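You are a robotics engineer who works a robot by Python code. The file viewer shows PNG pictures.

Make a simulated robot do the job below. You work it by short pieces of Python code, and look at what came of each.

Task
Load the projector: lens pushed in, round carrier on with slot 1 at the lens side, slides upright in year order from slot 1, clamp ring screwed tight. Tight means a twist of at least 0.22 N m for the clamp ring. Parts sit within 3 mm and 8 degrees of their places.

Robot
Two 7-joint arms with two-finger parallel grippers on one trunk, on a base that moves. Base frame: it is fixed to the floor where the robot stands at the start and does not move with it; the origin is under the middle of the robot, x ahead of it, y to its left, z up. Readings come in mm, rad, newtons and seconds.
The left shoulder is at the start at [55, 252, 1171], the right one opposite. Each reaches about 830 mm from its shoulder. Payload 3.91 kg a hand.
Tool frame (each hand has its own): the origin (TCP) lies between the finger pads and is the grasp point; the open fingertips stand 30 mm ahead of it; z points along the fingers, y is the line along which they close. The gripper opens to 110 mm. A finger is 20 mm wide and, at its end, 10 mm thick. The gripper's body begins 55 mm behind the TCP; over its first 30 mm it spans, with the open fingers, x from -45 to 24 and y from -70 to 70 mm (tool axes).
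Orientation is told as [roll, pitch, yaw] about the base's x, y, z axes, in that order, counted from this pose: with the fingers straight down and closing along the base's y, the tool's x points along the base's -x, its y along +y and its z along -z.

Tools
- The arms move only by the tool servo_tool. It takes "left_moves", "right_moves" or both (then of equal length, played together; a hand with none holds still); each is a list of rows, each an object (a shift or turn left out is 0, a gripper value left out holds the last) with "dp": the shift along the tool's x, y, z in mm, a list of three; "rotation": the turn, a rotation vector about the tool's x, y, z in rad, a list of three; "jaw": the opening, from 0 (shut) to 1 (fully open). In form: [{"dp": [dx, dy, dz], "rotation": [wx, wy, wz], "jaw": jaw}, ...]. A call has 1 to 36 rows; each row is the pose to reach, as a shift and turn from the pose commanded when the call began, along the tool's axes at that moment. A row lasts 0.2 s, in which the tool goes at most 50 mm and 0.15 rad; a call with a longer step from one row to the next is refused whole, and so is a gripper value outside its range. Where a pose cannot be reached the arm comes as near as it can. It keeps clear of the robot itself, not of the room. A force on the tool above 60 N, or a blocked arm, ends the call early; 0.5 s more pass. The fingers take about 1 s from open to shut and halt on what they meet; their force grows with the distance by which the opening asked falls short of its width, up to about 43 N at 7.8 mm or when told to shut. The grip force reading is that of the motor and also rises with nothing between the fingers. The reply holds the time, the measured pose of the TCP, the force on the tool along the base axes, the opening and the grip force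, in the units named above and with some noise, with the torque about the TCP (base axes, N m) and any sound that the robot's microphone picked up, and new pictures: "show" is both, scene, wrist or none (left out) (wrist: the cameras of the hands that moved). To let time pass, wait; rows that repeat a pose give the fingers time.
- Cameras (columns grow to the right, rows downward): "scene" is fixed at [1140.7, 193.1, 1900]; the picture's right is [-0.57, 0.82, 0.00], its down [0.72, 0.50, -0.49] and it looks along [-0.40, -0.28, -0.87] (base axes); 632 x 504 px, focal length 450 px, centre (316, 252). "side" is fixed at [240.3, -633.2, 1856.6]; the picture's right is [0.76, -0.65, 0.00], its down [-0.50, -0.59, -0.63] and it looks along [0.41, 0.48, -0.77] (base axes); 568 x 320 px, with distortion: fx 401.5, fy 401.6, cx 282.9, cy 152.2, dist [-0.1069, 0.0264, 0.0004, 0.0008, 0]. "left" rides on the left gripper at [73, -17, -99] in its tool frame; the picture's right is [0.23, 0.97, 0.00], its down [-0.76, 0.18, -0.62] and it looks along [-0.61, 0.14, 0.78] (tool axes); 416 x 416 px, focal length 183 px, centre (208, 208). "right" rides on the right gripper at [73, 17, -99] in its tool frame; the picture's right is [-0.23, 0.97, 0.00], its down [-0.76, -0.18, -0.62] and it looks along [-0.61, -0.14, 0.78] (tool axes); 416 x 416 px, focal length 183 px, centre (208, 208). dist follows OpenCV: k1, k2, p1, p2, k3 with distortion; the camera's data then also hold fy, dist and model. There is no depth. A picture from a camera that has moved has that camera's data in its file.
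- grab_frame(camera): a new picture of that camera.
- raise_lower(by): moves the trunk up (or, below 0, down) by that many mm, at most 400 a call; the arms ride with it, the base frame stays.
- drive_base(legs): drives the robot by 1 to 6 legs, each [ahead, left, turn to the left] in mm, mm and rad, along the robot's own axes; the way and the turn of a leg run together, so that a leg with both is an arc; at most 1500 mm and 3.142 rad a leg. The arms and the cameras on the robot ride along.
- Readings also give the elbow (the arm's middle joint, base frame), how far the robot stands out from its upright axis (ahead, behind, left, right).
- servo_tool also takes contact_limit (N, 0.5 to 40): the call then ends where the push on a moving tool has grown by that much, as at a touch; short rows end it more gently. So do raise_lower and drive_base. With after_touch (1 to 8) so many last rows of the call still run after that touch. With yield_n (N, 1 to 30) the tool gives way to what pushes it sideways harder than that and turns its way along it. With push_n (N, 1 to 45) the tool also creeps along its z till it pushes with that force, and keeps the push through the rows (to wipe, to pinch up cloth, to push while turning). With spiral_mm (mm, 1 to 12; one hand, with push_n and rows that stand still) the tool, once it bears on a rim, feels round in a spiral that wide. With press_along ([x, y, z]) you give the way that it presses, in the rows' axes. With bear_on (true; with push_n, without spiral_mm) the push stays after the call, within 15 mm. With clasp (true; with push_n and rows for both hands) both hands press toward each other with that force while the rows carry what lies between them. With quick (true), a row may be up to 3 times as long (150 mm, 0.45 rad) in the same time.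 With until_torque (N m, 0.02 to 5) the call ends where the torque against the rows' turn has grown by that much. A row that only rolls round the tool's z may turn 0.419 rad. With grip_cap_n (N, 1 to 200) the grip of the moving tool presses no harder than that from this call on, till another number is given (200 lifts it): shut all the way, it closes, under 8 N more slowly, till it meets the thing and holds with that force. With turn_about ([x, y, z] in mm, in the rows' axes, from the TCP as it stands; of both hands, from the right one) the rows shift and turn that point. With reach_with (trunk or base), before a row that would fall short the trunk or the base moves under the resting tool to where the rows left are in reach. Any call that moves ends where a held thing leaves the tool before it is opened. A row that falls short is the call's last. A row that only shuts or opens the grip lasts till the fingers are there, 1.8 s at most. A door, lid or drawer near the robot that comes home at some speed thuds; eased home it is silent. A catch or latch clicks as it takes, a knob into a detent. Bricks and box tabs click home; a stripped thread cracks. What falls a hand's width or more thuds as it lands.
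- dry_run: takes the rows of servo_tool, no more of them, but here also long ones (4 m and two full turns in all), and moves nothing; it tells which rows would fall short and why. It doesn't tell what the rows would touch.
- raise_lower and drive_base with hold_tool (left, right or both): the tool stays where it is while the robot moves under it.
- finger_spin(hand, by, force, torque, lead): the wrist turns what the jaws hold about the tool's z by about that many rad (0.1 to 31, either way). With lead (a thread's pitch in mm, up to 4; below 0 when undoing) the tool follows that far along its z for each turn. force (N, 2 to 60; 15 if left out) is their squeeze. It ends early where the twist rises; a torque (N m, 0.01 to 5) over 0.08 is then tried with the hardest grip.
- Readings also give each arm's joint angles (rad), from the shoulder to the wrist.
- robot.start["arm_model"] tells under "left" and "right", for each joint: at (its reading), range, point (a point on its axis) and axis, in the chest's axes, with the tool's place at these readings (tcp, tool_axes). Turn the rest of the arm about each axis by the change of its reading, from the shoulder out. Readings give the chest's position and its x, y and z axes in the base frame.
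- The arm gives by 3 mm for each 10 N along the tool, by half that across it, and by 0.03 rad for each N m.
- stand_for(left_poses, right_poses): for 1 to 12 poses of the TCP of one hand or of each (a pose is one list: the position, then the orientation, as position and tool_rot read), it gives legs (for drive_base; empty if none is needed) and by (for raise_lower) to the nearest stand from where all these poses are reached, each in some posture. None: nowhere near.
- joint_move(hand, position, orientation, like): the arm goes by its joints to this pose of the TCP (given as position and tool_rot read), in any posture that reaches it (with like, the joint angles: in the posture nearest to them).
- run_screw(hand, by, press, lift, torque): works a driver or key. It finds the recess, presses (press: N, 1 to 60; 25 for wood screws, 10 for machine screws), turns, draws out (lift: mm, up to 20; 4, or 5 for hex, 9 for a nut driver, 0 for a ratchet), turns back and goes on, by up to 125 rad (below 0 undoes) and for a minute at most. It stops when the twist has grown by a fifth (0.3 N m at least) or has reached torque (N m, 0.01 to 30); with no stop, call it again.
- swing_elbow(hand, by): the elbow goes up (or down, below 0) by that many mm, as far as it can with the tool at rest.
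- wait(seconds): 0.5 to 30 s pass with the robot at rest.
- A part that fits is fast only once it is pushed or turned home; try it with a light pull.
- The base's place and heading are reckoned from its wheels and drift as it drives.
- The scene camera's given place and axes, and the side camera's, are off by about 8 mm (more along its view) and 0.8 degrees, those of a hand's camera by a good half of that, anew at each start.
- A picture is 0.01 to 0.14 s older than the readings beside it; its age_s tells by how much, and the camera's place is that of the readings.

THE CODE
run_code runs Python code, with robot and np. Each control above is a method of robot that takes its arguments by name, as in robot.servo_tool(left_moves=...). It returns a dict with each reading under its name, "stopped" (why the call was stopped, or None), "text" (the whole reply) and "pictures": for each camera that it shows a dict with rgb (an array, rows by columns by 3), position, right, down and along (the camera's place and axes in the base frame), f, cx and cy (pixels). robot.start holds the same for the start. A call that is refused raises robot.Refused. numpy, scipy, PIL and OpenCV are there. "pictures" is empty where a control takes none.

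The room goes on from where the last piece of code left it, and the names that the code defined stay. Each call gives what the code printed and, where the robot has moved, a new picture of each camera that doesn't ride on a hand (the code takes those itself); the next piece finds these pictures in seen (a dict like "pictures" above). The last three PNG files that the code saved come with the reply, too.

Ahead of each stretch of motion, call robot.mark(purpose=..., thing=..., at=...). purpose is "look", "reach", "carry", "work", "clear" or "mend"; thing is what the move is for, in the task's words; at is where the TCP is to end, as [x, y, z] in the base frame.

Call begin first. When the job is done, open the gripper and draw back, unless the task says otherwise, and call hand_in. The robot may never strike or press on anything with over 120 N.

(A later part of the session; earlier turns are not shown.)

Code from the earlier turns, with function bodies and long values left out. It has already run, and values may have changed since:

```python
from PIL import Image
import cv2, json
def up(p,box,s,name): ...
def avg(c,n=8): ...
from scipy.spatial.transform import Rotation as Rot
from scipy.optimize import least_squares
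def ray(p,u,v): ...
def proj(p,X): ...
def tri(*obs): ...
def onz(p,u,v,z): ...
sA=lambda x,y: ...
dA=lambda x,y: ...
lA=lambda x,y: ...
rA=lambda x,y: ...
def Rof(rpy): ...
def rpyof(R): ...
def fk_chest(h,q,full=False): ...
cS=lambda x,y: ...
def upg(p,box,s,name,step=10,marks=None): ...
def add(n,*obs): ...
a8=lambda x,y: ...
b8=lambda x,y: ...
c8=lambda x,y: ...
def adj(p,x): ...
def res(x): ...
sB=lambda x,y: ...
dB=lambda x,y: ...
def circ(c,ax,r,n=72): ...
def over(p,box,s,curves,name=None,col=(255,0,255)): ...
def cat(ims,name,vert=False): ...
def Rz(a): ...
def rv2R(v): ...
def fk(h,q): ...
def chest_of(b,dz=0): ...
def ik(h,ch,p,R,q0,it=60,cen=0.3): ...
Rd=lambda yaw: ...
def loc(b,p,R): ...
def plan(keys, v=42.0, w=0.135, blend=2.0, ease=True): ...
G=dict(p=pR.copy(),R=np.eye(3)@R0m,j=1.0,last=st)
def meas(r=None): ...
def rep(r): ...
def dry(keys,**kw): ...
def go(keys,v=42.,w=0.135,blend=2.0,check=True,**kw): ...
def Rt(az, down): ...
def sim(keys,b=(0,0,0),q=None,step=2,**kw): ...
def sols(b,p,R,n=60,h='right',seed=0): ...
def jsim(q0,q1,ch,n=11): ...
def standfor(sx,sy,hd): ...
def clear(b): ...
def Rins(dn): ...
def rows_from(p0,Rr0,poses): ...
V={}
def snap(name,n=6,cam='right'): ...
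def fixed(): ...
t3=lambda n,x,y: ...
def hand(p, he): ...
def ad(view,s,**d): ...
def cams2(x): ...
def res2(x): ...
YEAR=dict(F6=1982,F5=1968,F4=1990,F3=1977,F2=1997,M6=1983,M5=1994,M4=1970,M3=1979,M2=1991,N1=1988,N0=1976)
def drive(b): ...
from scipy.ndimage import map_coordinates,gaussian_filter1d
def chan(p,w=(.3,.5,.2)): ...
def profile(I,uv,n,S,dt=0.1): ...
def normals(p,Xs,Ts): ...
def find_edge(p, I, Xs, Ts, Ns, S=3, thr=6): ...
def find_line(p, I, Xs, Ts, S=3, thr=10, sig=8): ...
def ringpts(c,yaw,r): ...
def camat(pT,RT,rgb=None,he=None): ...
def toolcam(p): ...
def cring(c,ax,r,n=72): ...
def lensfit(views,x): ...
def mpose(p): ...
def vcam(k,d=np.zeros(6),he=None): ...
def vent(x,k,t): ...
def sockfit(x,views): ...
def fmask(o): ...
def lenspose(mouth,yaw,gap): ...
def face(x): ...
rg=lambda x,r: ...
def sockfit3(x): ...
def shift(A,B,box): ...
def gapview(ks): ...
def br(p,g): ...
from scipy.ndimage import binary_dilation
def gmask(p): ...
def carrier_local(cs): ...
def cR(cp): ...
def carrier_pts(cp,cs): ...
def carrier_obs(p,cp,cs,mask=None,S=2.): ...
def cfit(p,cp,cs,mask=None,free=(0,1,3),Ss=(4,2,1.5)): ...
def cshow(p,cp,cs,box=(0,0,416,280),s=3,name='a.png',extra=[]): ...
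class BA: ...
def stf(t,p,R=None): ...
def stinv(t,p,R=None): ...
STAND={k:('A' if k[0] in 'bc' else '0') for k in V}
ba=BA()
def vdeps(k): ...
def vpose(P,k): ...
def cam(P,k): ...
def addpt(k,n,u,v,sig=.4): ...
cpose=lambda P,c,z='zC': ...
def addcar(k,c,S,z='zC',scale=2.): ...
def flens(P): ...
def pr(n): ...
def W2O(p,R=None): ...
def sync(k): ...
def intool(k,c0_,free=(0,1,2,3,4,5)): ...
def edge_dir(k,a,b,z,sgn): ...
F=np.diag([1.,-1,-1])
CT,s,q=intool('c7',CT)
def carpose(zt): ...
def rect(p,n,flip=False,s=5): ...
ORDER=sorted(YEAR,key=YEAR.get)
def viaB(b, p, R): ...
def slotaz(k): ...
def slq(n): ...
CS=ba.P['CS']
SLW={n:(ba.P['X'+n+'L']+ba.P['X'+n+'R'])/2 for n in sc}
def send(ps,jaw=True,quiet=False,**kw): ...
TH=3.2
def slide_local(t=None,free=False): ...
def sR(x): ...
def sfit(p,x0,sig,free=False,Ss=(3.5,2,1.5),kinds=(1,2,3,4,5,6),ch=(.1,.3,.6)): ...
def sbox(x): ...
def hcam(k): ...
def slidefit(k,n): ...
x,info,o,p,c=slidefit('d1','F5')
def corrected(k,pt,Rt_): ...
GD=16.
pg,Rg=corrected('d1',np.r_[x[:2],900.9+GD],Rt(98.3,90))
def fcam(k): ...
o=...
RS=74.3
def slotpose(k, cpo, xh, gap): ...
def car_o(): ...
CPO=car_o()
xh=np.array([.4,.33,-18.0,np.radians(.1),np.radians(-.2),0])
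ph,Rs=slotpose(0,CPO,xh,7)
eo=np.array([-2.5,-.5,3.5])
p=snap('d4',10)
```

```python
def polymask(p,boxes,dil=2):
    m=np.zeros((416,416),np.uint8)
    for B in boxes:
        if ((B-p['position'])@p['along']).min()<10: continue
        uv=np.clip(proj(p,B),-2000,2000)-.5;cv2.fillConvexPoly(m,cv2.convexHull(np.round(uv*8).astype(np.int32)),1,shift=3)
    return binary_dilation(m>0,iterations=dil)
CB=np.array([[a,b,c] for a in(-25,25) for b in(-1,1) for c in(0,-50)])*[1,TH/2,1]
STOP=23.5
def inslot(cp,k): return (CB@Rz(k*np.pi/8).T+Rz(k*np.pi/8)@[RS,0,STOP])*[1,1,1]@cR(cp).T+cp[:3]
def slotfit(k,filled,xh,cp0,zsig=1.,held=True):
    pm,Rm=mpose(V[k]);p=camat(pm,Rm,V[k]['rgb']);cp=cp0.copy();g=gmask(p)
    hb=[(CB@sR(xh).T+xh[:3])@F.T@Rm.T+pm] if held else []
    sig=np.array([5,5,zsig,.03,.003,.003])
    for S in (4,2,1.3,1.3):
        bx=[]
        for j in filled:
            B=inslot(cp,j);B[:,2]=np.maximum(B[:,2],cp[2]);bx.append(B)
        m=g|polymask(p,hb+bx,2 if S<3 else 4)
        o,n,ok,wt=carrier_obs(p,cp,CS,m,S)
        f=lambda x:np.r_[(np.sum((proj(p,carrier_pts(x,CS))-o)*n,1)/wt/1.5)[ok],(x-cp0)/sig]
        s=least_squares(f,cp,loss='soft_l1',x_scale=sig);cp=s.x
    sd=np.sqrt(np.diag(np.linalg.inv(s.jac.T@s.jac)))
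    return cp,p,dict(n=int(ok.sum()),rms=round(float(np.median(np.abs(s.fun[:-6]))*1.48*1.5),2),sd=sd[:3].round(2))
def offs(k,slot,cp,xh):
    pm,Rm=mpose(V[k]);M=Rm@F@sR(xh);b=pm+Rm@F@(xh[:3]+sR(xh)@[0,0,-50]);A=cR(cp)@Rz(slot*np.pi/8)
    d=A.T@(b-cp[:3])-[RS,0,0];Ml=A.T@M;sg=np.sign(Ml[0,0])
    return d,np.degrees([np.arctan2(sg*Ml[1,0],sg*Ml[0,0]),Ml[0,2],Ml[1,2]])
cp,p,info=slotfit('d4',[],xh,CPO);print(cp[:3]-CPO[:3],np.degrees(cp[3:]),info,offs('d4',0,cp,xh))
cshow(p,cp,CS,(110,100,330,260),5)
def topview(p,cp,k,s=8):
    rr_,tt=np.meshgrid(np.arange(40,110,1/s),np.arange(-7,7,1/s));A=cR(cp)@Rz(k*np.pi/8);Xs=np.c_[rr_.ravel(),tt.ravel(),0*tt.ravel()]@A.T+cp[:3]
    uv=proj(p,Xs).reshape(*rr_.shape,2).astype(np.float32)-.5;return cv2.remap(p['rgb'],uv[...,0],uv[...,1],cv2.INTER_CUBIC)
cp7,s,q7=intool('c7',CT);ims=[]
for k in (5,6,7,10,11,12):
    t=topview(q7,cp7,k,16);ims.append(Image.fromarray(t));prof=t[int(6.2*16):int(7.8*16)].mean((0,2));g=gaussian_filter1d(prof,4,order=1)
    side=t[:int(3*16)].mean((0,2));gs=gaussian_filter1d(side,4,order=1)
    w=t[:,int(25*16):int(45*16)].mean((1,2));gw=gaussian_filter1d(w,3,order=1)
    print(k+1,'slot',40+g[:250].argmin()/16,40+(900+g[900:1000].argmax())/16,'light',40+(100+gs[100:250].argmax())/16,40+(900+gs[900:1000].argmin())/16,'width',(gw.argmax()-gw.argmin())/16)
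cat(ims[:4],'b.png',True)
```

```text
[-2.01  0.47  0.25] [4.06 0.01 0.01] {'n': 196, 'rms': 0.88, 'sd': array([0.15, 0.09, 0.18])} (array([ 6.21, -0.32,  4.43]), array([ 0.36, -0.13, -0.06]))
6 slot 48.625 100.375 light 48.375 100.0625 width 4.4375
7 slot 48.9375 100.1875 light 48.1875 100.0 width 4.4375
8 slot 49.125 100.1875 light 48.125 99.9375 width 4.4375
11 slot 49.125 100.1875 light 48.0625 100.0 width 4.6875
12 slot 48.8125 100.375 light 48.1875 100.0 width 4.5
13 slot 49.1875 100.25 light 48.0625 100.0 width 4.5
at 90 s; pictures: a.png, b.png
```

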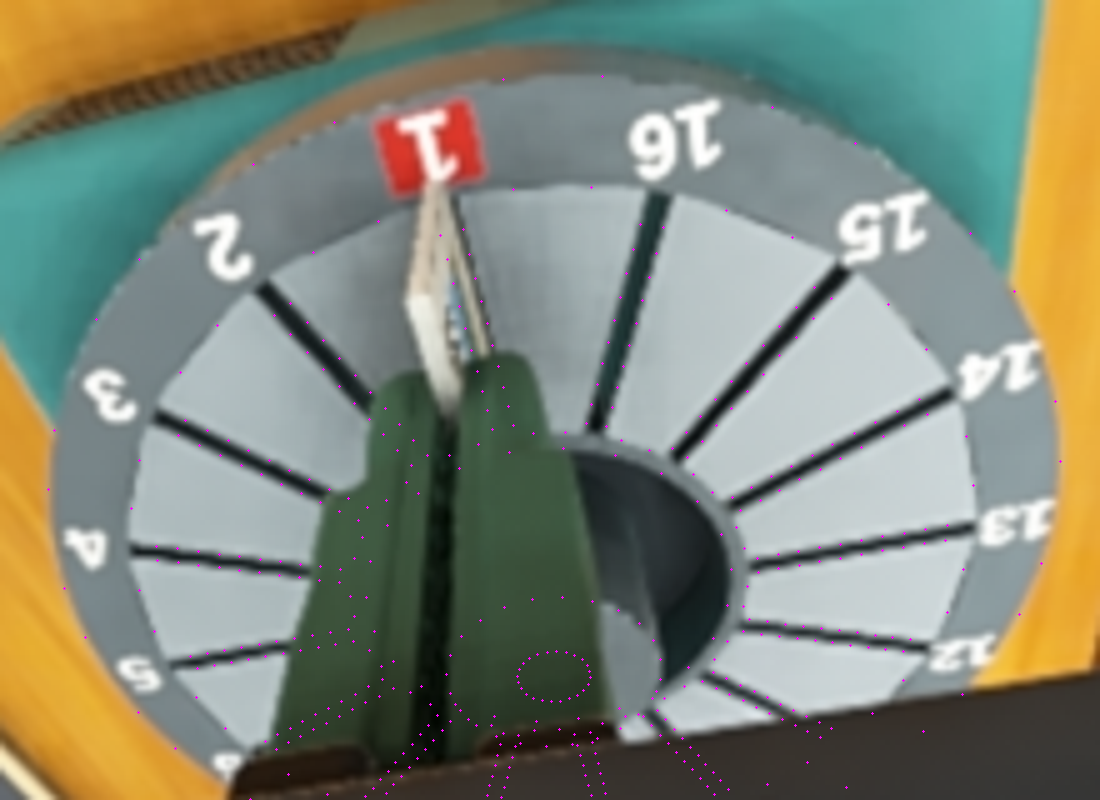

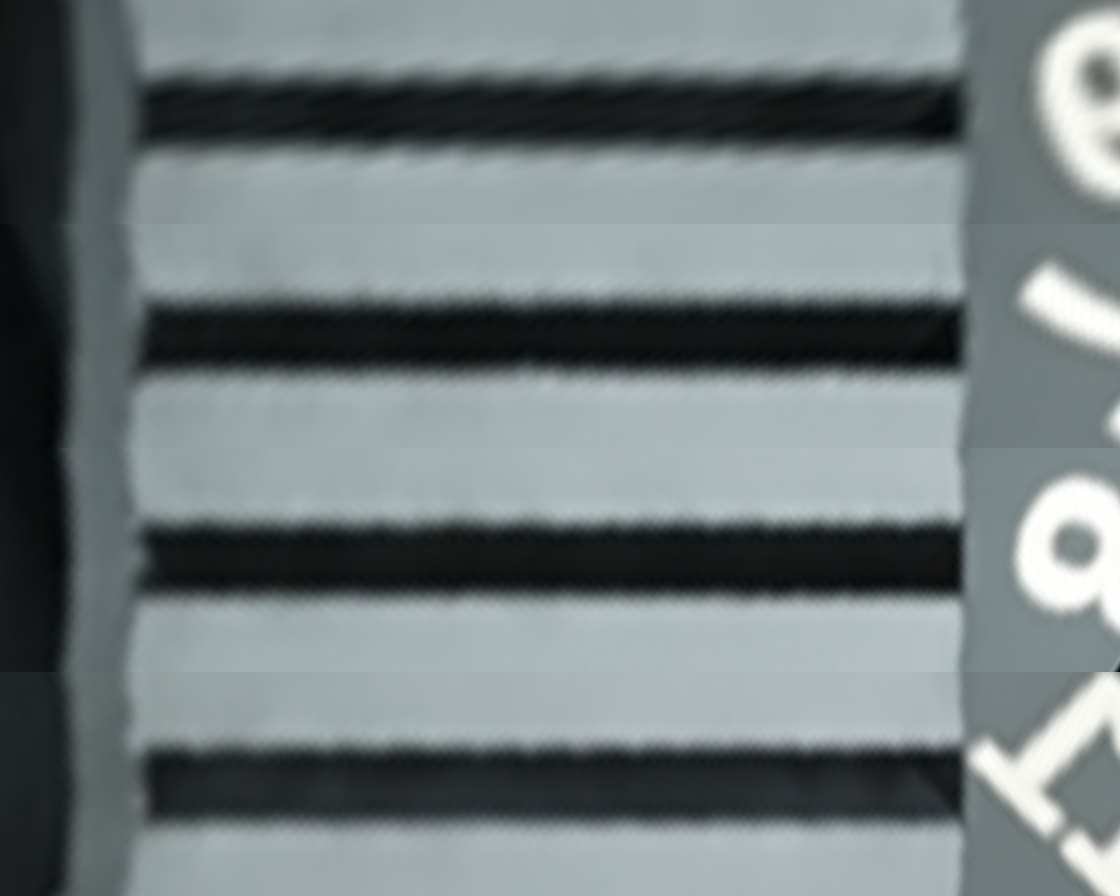

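```python
RS=74.55
def align(k,slot,cp,xh,gap):
    pt,Rt_=slotpose(slot,cp,xh,gap);return corrected(k,pt,Rt_)
pa,Ra=align('d4',0,cp,xh,2.0);print(pa-G['p'])
r=send([((pa+G['p'])/2,Ra),(pa,Ra)]);snap('d5',10)
cp5,p,info=slotfit('d5',[],xh,cp);print(cp5[:3]-CPO[:3],np.degrees(cp5[3:]),info,offs('d5',0,cp5,xh))
def slotrect(cp,k): return (np.array([[48.9,2.2,0],[100.25,2.2,0],[100.25,-2.2,0],[48.9,-2.2,0],[48.9,2.2,0]])@Rz(k*np.pi/8).T)@cR(cp).T+cp[:3]
def viewslot(k,slot,cp,xh,s=11):
    pm,Rm=mpose(V[k]);p=camat(pm,Rm,V[k]['rgb']);return [upg(p,(180,120,230,190),s,None),over(p,(180,120,230,190),s,[slotrect(cp,slot),sbox(xh)@F.T@Rm.T+pm])]
cat(viewslot('d5',0,cp5,xh),'a.png')
```

```text
[-5.83 -0.01 -2.41]
t 91.0 stop None p [873.9, -408.6, 1013.1] rot [-0.005, 0.002, -3.073] F [0.6, -0.2, -0.3] M [-0.02, -0.02, 0.02] w 1.7 g 43.0
   q [1.756, 1.984, -1.419, 1.112, -1.468, 1.567, -0.199] elb [570.5, -341.7, 1198.9] chest [255.7, 140.1, 1181.2]
    {"right joints allow a turn about the tool's z of": [3.142, -2.793]}
    err [-0.5 -0.2  2.2] [ 3. -4.  4.]
[-2.98 -0.03  0.75] [4.02 0.03 0.06] {'n': 211, 'rms': 0.6, 'sd': array([0.13, 0.08, 0.16])} (array([-1.03,  0.39,  2.94]), array([-0.06, -0.19, -0.07]))
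at 91 s; pictures: scene, side, a.png
```

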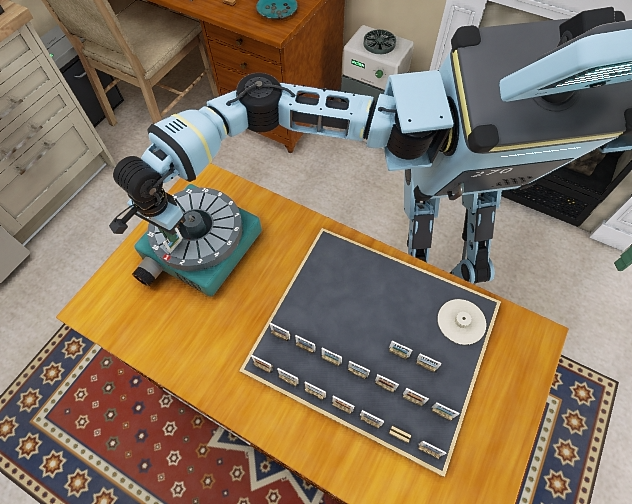

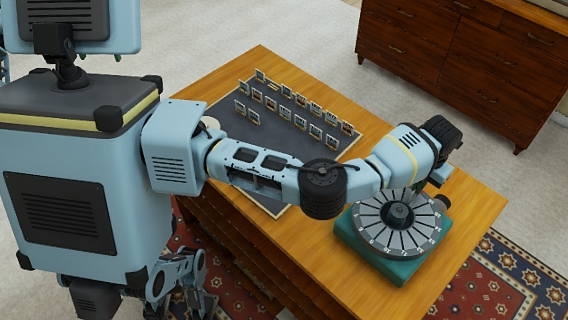

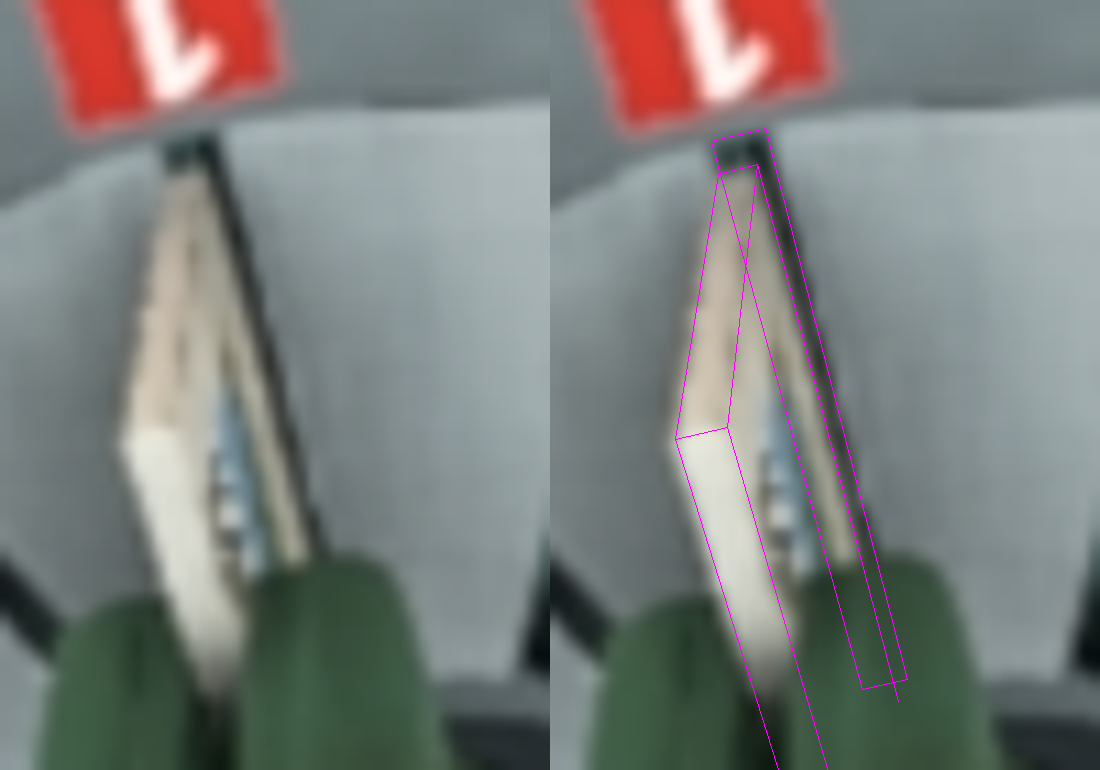

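```python
pa,Ra=align('d5',0,cp5,xh,1.2);print(pa-G['p'])
r=send([(pa,Ra)]);snap('d6',10)
cp6,p,info=slotfit('d6',[],xh,cp5);print(cp6[:3]-CPO[:3],np.degrees(cp6[3:]),info,offs('d6',0,cp6,xh))
cat(viewslot('d6',0,cp6,xh),'a.png')
```

```text
[ 1.19 -0.18 -1.67]
t 91.4 stop None p [876.1, -409.0, 1012.9] rot [-0.005, 0.002, -3.074] F [-0.1, 0.1, -0.2] M [-0.01, -0.03, 0.0] w 1.7 g 43.2
   q [1.756, 1.979, -1.421, 1.101, -1.468, 1.566, -0.202] elb [573.2, -339.0, 1202.4] chest [255.8, 140.1, 1181.2]
    {"right joints allow a turn about the tool's z of": [3.142, -2.793]}
    err [ 0.5 -0.4  3.6] [ 5. -6.  2.]
[-2.56  0.3   0.22] [4.02 0.06 0.03] {'n': 208, 'rms': 0.88, 'sd': array([0.14, 0.08, 0.17])} (array([0.24, 0.14, 2.12]), array([-0.09, -0.21, -0.04]))
at 91 s; pictures: scene, side, a.png
```

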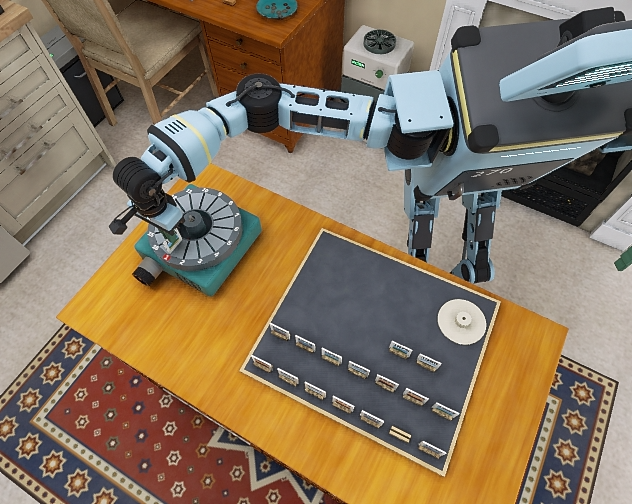

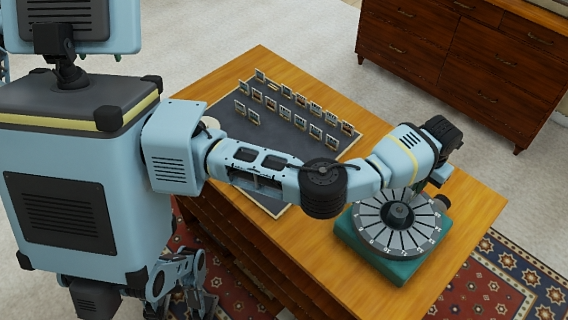

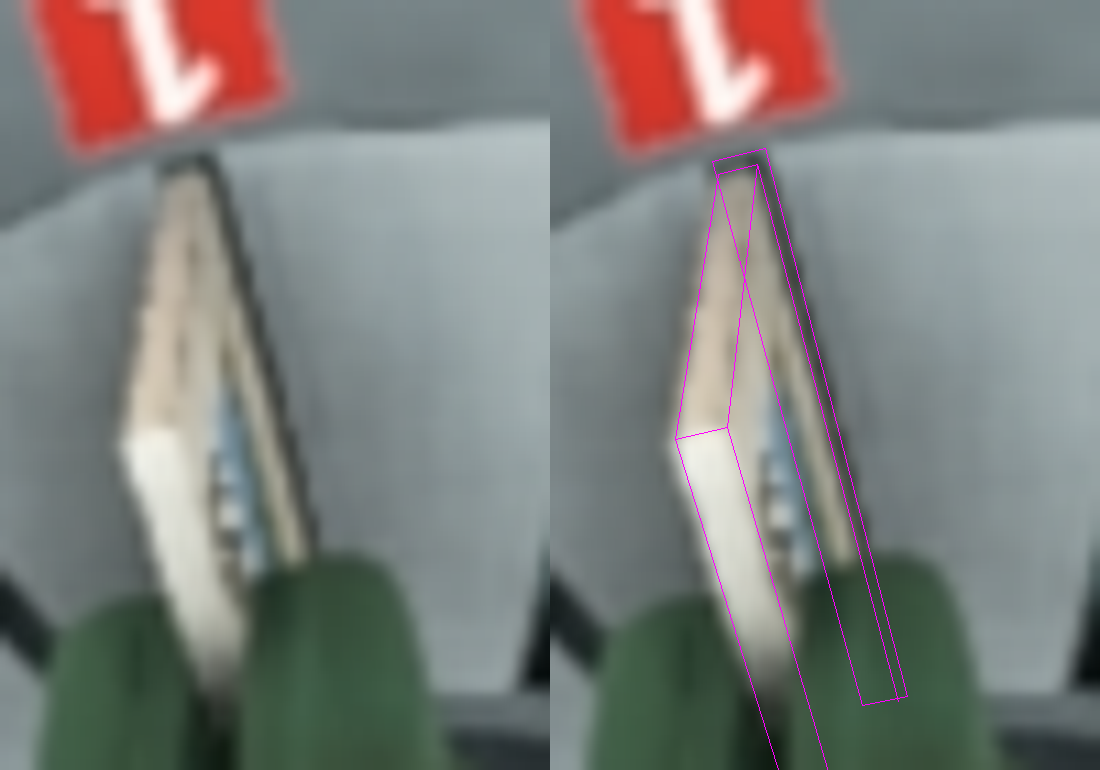

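```python
pa,Ra=align('d6',0,cp6,xh,0);z0=meas()[0][2]
r=send([(pa+[0,0,-d],Ra) for d in (0,2,5,9,14,19,23,25,27,29,31)],contact_limit=3);snap('d7',10)
cp7,p,info=slotfit('d7',[],xh,cp6);print(cp7[:3]-CPO[:3],np.degrees(cp7[3:]),info,offs('d7',0,cp7,xh))
cat(viewslot('d7',0,cp7,xh),'a.png')
```

```text
t 93.7 stop stopped in row 9 (right hand): the force on the tool changed by as much as was asked; the commanded pose now lies on the row's line, as far along as the tool got p [876.3, -407.8, 984.8] rot [0.001, -0.006, -3.075] F [0.7, -0.3, -0.5] M [0.01, -0.04, 0.01] w 1.7 g 43.0
   q [1.759, 1.969, -1.511, 1.103, -1.436, 1.492, -0.201] elb [575.2, -338.5, 1195.5] chest [255.7, 140.2, 1181.2]
    {"right joints allow a turn about the tool's z of": [3.142, -2.793], 'stopped in row 9 (right hand)': "the force on the tool changed by as much as was asked; the commanded pose now lies on the row's line, as far along as the tool got"}
    err [0. 0. 0.] [ 1. -1. -0.]
[-2.72  1.2   1.05] [4.05 0.04 0.11] {'n': 169, 'rms': 0.61, 'sd': array([0.13, 0.09, 0.15])} (array([  0.33,   0.21, -24.99]), array([-0.11,  0.23,  0.23]))
at 94 s; pictures: scene, side, a.png
```

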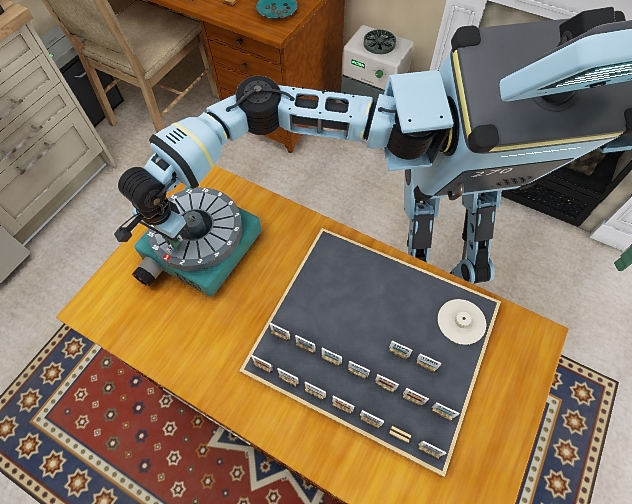

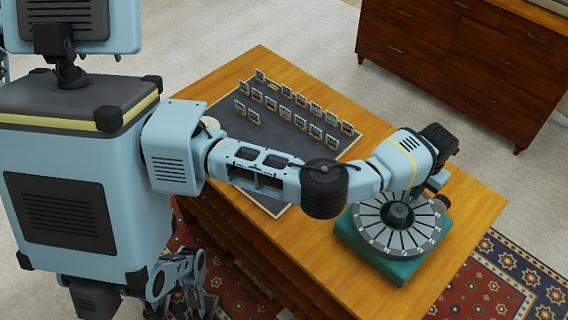

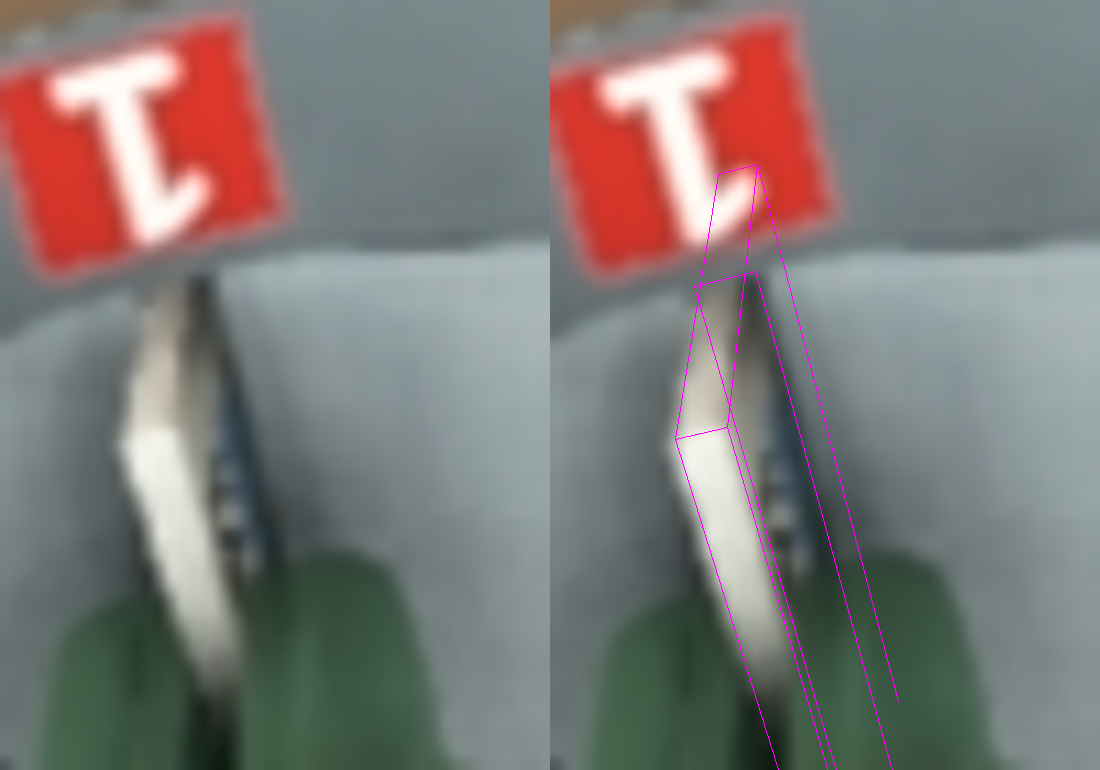

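```python
Qf=rv2R(np.array([.002,-.003,.0048]));G['R']=Qf@G['R']
G['p']=np.r_[pa[:2],meas()[0][2]-3.0]
ES=dict(slot=np.array([.3,-.3,3.]),pick=np.array([.3,-.3,3.]))
CPB=CPO.copy();CPB[:3]+=[-2.7,.5,.6];CPB[3]=np.radians(4.03);STOP=25.
FILLED=[0];REC={}
def release_and_reach(n,wide=.16):
    p0,R0_=G['p'].copy(),G['R'].copy()
    pk,Rp=W2O(SLW[n],Rt(98.4,90));hv=np.r_[pk[:2],943]-ES['pick']
    robot.mark(purpose='clear',thing='slide %d'%YEAR[ORDER[FILLED[-1]]],at=[float(v) for v in p0+[0,0,55]])
    send([(p0,R0_,.09)],quiet=True)
    robot.mark(purpose='reach',thing='slide %d'%YEAR[n],at=[float(pk[0]),float(pk[1]),917.])
    a=np.r_[p0[:2],1040];b=hv+[0,0,42];mid=(a+b)/2;mid[2]=1025
    if mid[1]<-270: mid=a+(b-a)*((-270-a[1])/(b[1]-a[1]));mid[2]=1030
    Rm_=R0_@rv2R(Rot.from_matrix(R0_.T@Rp).as_rotvec()*np.linalg.norm((mid-a)[:2])/np.linalg.norm((b-a)[:2]))
    r=go([(a,R0_,.09),(mid,Rm_,wide),(b,Rp),(hv,Rp)],quiet=True);assert not r['stopped'],r['stopped']
def nm(s): k='e%d'%len(V);snap(k,s);STAND[k]='B';return k
def pick(n):
    k=nm(6);x,info,o,p,c=slidefit(k,n);pm=mpose(V[k])[0]
    im=over(p,(180,115,235,210),5,[sbox(x)]);REC['ims']=[im]
    print(n,YEAR[n],'found',(x[:3]-c).round(1),np.degrees(x[3:5]).round(1),info,'err',(pm-G['p']).round(1))
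    assert np.linalg.norm((x[:3]-c)[:2])<4 and info.get(1,(0,))[0]>=6 and max(abs(v[1]) for v in info.values())<.9,'slide fit'
    yaw=np.degrees(x[3]);yaw=98.5+.4*(yaw-98.5)
    pg,Rg=corrected(k,np.r_[x[:2],900.9+GD],Rt(yaw,90));pg=pg-REC.get('pdrift',np.zeros(3))
    r=send([(pg+[0,0,17],Rg,.14),(pg+[0,0,6],Rg,.12),(pg,Rg,.1),(pg,Rg,0.0)],quiet=True);assert not r['stopped'],r['stopped']
    k2=nm(8);pm2,Rm2=mpose(V[k2])
    zt=-(pm2[2]-900.9);tilt=(Rm2@F).T@np.array([0,0,1.])
    xh,info,o=sfit(fcam(k2),[0,.35,zt,0,-.004,tilt[0]],[2,1,.01,.001,.02,.0005],kinds=(2,4))
    REC['ims'].append(over(fcam(k2),(185,125,225,185),8,[sbox(xh)]))
    print('  grip w',r['right_gripper_width'],'F',r['right_wrist_force'],'in hand',xh[:3].round(2),np.degrees(xh[3:]).round(2),info,'err',(pm2-G['p']).round(1))
    assert 1<r['right_gripper_width']<3.5 and 4 in info and abs(xh[0])<3,'grip'
    ES['pick']=.6*ES['pick']+.4*(pm2-G['p']-np.r_[(x[:3]-c)[:2],0]*.5)
    xh[1]=.33;xh[3]=np.radians(.1);xh[4]=np.radians(-.2);return xh
def carry(slot,xh,gap=11):
    ph,Rs=slotpose(slot,CPB,xh,gap);p0,R0_=G['p'].copy(),G['R'].copy();hv=ph-ES['slot']
    robot.mark(purpose='carry',thing='slide %d'%YEAR[ORDER[slot]],at=[float(v) for v in ph-[0,0,gap+25]])
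    a=p0+[0,0,97];b=np.r_[hv[:2],1066];t=np.clip((-250-a[1])/(b[1]-a[1]),.2,.9);mid=a+t*(b-a);mid[2]=1060
    Rm_=R0_@rv2R(Rot.from_matrix(R0_.T@Rs).as_rotvec()*t)
    r=go([(a,R0_),(mid,Rm_),(b,Rs),(hv,Rs)],quiet=True);assert not r['stopped'],r['stopped']
def look(slot,xh,cp0,tag,chk=False):
    k=nm(8);cp,p,info=slotfit(k,FILLED,xh,cp0);d,a=offs(k,slot,cp,xh)
    s=''
    if chk:
        x2,i2,o=sfit(fcam(k),xh,[1,.5,.01,.002,.002,.0005],free=True,kinds=(4,6),Ss=(1.5,1.2));s=' hand recheck %s %s'%((x2-xh)[:2].round(2),i2)
    print('  ',tag,'off',d.round(2),a.round(2),'car',(cp[:3]-CPB[:3]).round(1),round(np.degrees(cp[3]),2),info,s)
    assert info['n']>=45 and info['rms']<1.6 and np.linalg.norm((cp-CPB)[:2])<5,'carrier fit'
    return k,cp,d,a
def place(slot,xh):
    k,cp,d,a=look(slot,xh,CPB,'hover')
    pa,Ra=align(k,slot,cp,xh,3.2);send([(pa+[0,0,3],Ra),(pa,Ra)],quiet=True)
    k,cp,d,a=look(slot,xh,cp,'near',True)
    for i in range(2):
        if max(abs(d[0]),abs(d[1])+abs(a[0])*.44)<.45: break
        pa,Ra=align(k,slot,cp,xh,max(1.5,d[2]-1.5));send([(pa,Ra)],quiet=True);k,cp,d,a=look(slot,xh,cp,'trim')
    REC['ims']+=viewslot(k,slot,cp,xh,7)[1:]
    pm=mpose(V[k])[0];ES['slot']=.5*ES['slot']+.5*(pm-G['p']-(cp-CPB)[:3]);ez=(pm-G['p'])[2]
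    pa,Ra=align(k,slot,cp,xh,0)
    r=send([(pa+[0,0,-z],Ra) for z in (-max(d[2]-1.5,0),1.5,5,10,15,20,23.5,25.3)],contact_limit=3,quiet=True)
    if r['stopped']: G['p']=np.r_[pa[:2],meas()[0][2]-ez]
    k,cp,d,a=look(slot,xh,cp,'in');print('   stop',r['stopped'] and r['stopped'][:18],'F',r['right_wrist_force'])
    REC['ims']+=viewslot(k,slot,cp,xh,7)[1:];REC['last']=(k,cp,d)
    assert d[2]<-23,'not seated'
    FILLED.append(slot);return k,cp
def cycle(slot):
    n=ORDER[slot];REC['ims']=[]
    try:
        release_and_reach(n);xh=pick(n);REC['xh']=xh;carry(slot,xh);k,cp=place(slot,xh)
        up(V[k],(60,0,360,270),3,'b.png')
    finally:
        if REC['ims']: cat(REC['ims'],'a.png')
        print('t',G['last']['time_s'],ES)
cycle(1)
```

```text
M4 1970 found [-1.  -0.3 -0.1] [97.7 -0.3] {1: (12, 0.06), 2: (12, -0.05), 4: (3, -0.07), 5: (3, -0.24)} err [-0.3  0.   1.5]
  grip w 1.9 F [-0.3, -0.6, -0.3] in hand [ -0.56   0.64 -17.54] [ 0.   -0.5   0.38] {2: (12, 0.0), 4: (3, -0.01)} err [0.2 0.9 3. ]
   hover off [-1.18  0.08 12.43] [-0.03 -0.01 -0.11] car [ 0.6 -0.2 -1. ] 4.02 {'n': 203, 'rms': 0.86, 'sd': array([0.13, 0.11, 0.19])} 
   near off [ 0.16 -0.    3.65] [-0.08  0.11 -0.13] car [ 0.8 -1.1  0.8] 4.1 {'n': 182, 'rms': 0.89, 'sd': array([0.13, 0.11, 0.18])}  hand recheck [-0.13  0.32] {4: (3, -0.01), 6: (9, -0.02)}
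   in off [  0.81   0.21 -24.27] [-0.05 -0.03  0.51] car [-0.3 -0.8 -0.8] 3.98 {'n': 143, 'rms': 0.97, 'sd': array([0.12, 0.11, 0.16])} 
   stop None F [1.7, -2.7, 0.6]
t 107.2 {'slot': array([ 0.  , -0.55,  3.87]), 'pick': array([0.45, 0.23, 3.  ])}
at 107 s; pictures: scene, side, b.png, a.png
```

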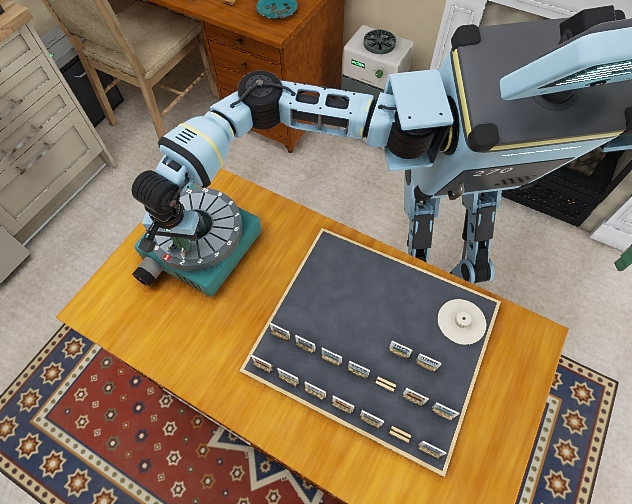

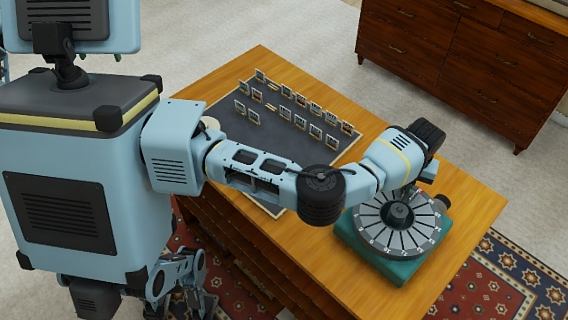

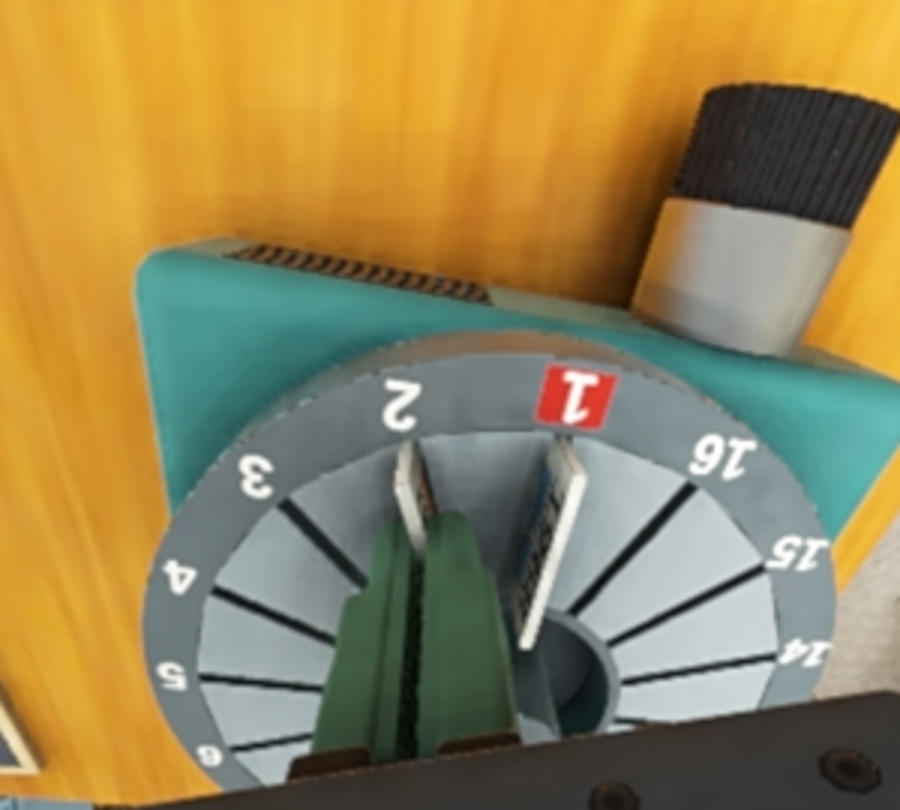

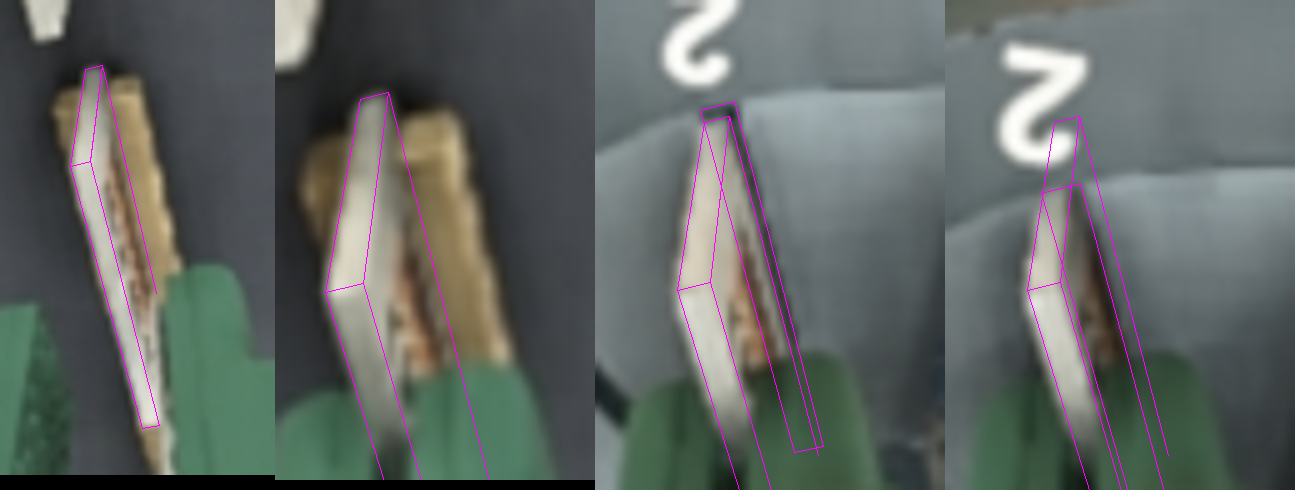

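```python
cycle(2)
```

```text
F1 1971 found [-2.7 -1.4 -0.1] [97.6 -0.7] {1: (12, 0.23), 2: (12, -0.13), 3: (2, 0.81), 4: (3, -0.19), 5: (3, -0.08)} err [-3.8 -2.2  2.8]
  grip w 1.9 F [0.0, 0.6, 0.7] in hand [ -0.93   0.68 -15.96] [ 0.   -0.33 -0.02] {2: (12, 0.0), 4: (3, -0.02)} err [-3.  -0.8  2.8]
   hover off [-0.64  1.07 11.81] [-0.09  0.16 -0.06] car [-0.3 -0.9 -0. ] 4.07 {'n': 174, 'rms': 0.63, 'sd': array([0.11, 0.14, 0.19])} 
   near off [ 0.02 -0.46  2.57] [-0.11  0.12 -0.1 ] car [ 0.2 -1.3  0.1] 4.1 {'n': 154, 'rms': 0.75, 'sd': array([0.11, 0.14, 0.17])}  hand recheck [-0.05  0.42] {4: (3, -0.0), 6: (9, -0.03)}
   trim off [0.71 0.54 1.69] [-0.12 -0.38 -0.02] car [-1.  -1.1 -0.3] 4.22 {'n': 149, 'rms': 0.86, 'sd': array([0.12, 0.13, 0.18])} 
   trim off [ 0.16 -0.73  1.69] [0.35 0.18 0.34] car [ 0.3 -1.1  0.5] 4.17 {'n': 153, 'rms': 0.66, 'sd': array([0.12, 0.13, 0.18])} 
   in off [  0.06   0.22 -24.92] [-0.12 -0.01 -0.07] car [ 0.1 -0.8  0.5] 4.21 {'n': 109, 'rms': 0.66, 'sd': array([0.12, 0.14, 0.16])} 
   stop stopped in row 8 ( F [-0.3, 0.3, 0.2]
t 120.0 {'slot': array([-0.08, -0.19,  4.09]), 'pick': array([-0.39,  0.09,  2.91])}
at 120 s; pictures: scene, side, b.png, a.png
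```

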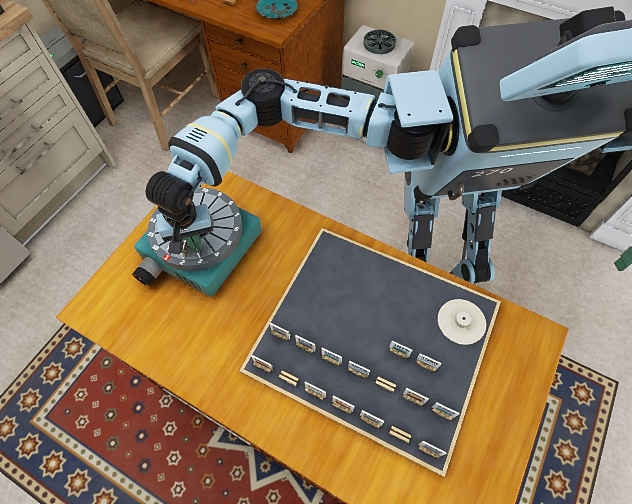

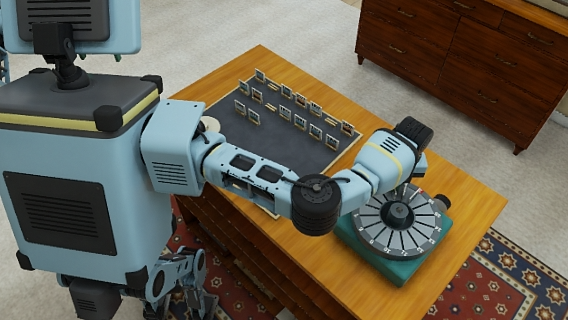

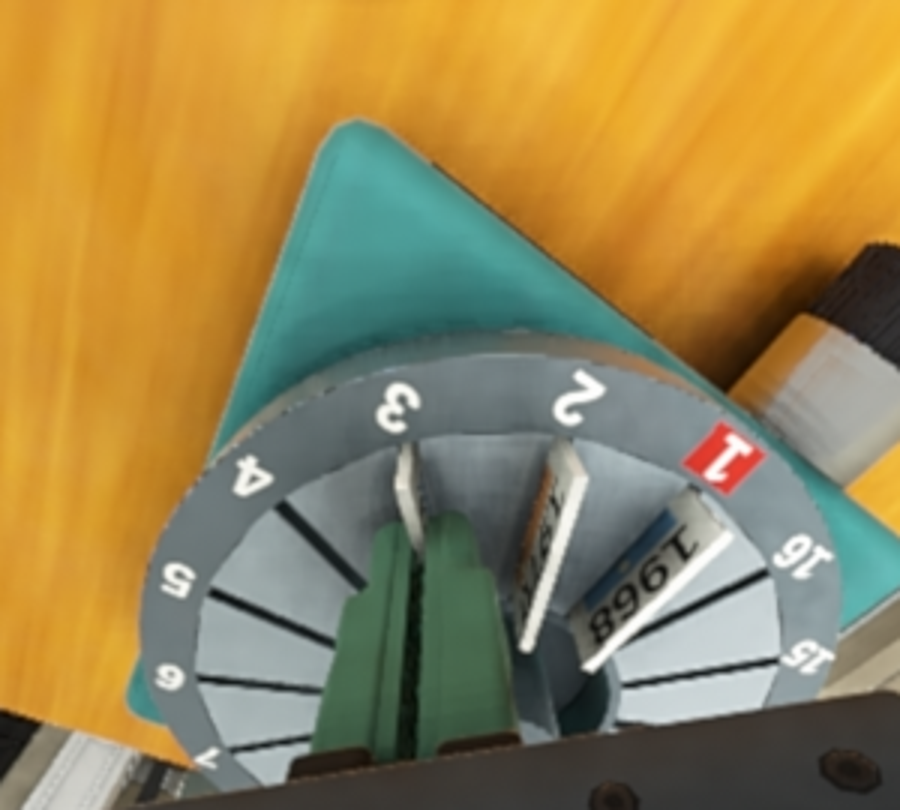

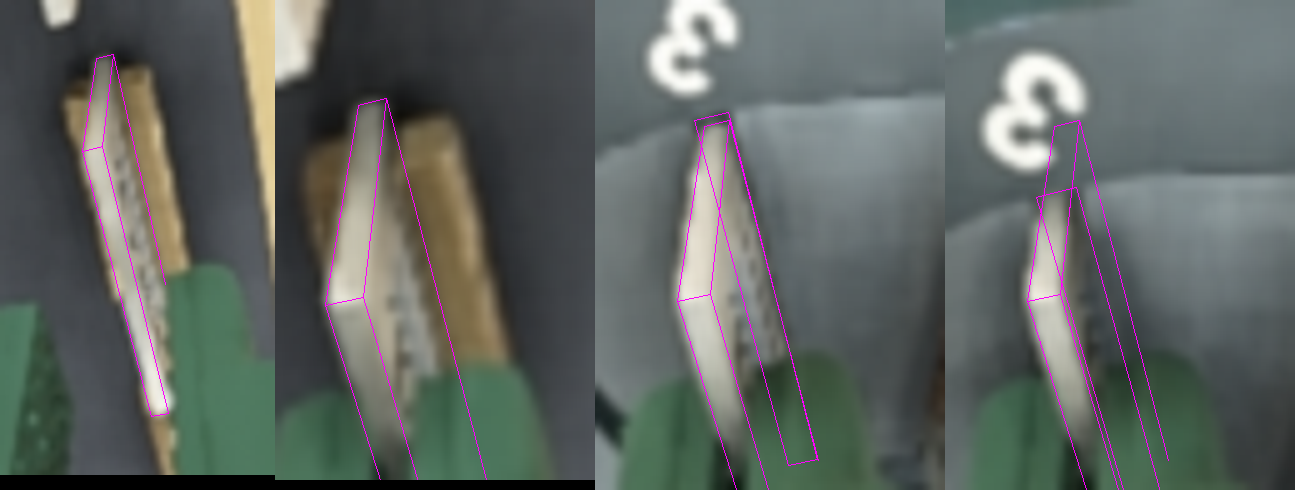

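```python
def align2(k,slot,cp,xh,gap,gain=1.,turn=False):
    d,a=offs(k,slot,cp,xh);A=cR(cp)@Rz(slot*np.pi/8)
    if turn and (abs(a[1])>.6 or abs(a[2])>.6): return align(k,slot,cp,xh,gap)
    R=Rz(-np.radians(a[0]))@G['R'] if turn and abs(a[0])>.35 else G['R']
    return G['p']-A@np.array([gain*d[0],gain*d[1],d[2]-gap]),R
def insert(slot,k,cp,xh,d,gain=.7):
    ez=(mpose(V[k])[0]-G['p'])[2]
    pa,Ra=align2(k,slot,cp,xh,0,gain)
    r=send([(pa+[0,0,-z],Ra) for z in (-max(d[2]-1.5,0),1.5,5,10,15,20,23.5,25.3)],contact_limit=3,quiet=True)
    if r['stopped']: G['p']=np.r_[pa[:2],meas()[0][2]-ez]
    k,cp,d,a=look(slot,xh,cp,'in');print('   stop',r['stopped'] and r['stopped'][:18],'F',r['right_wrist_force'])
    REC['ims']+=viewslot(k,slot,cp,xh,7)[1:];REC['last']=(k,cp,d)
    assert d[2]<-23,'not seated'
    FILLED.append(slot);return k,cp
def place(slot,xh):
    xh[1]=.52;xh[4]=np.radians(-.25)
    k,cp,d,a=look(slot,xh,CPB,'hover')
    pa,Ra=align2(k,slot,cp,xh,3.2,.9,True);send([(pa+[0,0,4],Ra),(pa+[0,0,1],Ra),(pa,Ra)],quiet=True)
    k,cp,d,a=look(slot,xh,cp,'near',True)
    if max(abs(d[0]),abs(d[1])+abs(a[0])*.44)>.85:
        pa,Ra=align2(k,slot,cp,xh,max(1.5,d[2]-1.5),.75,True);send([(pa,Ra)],quiet=True);k,cp,d,a=look(slot,xh,cp,'trim')
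    REC['ims']+=viewslot(k,slot,cp,xh,7)[1:]
    ES['slot']=.5*ES['slot']+.5*(mpose(V[k])[0]-G['p']-(cp-CPB)[:3])
    return insert(slot,k,cp,xh,d)
cycle(3)
```

```text
M1 1973 found [-1.7 -0.4 -0.2] [98.1 -0.8] {1: (12, 0.01), 2: (12, 0.0), 4: (3, -0.23), 5: (3, -0.37)} err [-0.8 -1.3  2.8]
  grip w 1.9 F [-0.1, -0.4, 0.2] in hand [ -0.77   0.66 -17.09] [ 0.   -0.5  -0.08] {2: (12, 0.0), 4: (3, -0.01)} err [-0.8 -0.9  3.9]
   hover off [ 0.74 -0.03 10.84] [-0.26  0.28  0.1 ] car [ 0.3 -0.9 -0.8] 4.11 {'n': 136, 'rms': 0.6, 'sd': array([0.11, 0.15, 0.21])} 
   near off [0.5  0.26 3.87] [-0.25  0.24  0.1 ] car [-0.2 -0.9 -0.5] 4.16 {'n': 127, 'rms': 0.69, 'sd': array([0.12, 0.15, 0.2 ])}  hand recheck [-0.05  0.12] {4: (3, -0.0), 6: (9, -0.01)}
   in off [ -0.7   -0.86 -25.  ] [-0.36  0.21  0.1 ] car [ 0.1 -1.1 -0.8] 4.3 {'n': 84, 'rms': 0.63, 'sd': array([0.15, 0.13, 0.22])} 
   stop None F [-0.1, 0.8, 0.2]
t 131.3 {'slot': array([0.03, 0.55, 4.32]), 'pick': array([-0.22, -0.22,  3.29])}
at 131 s; pictures: scene, side, b.png, a.png
```

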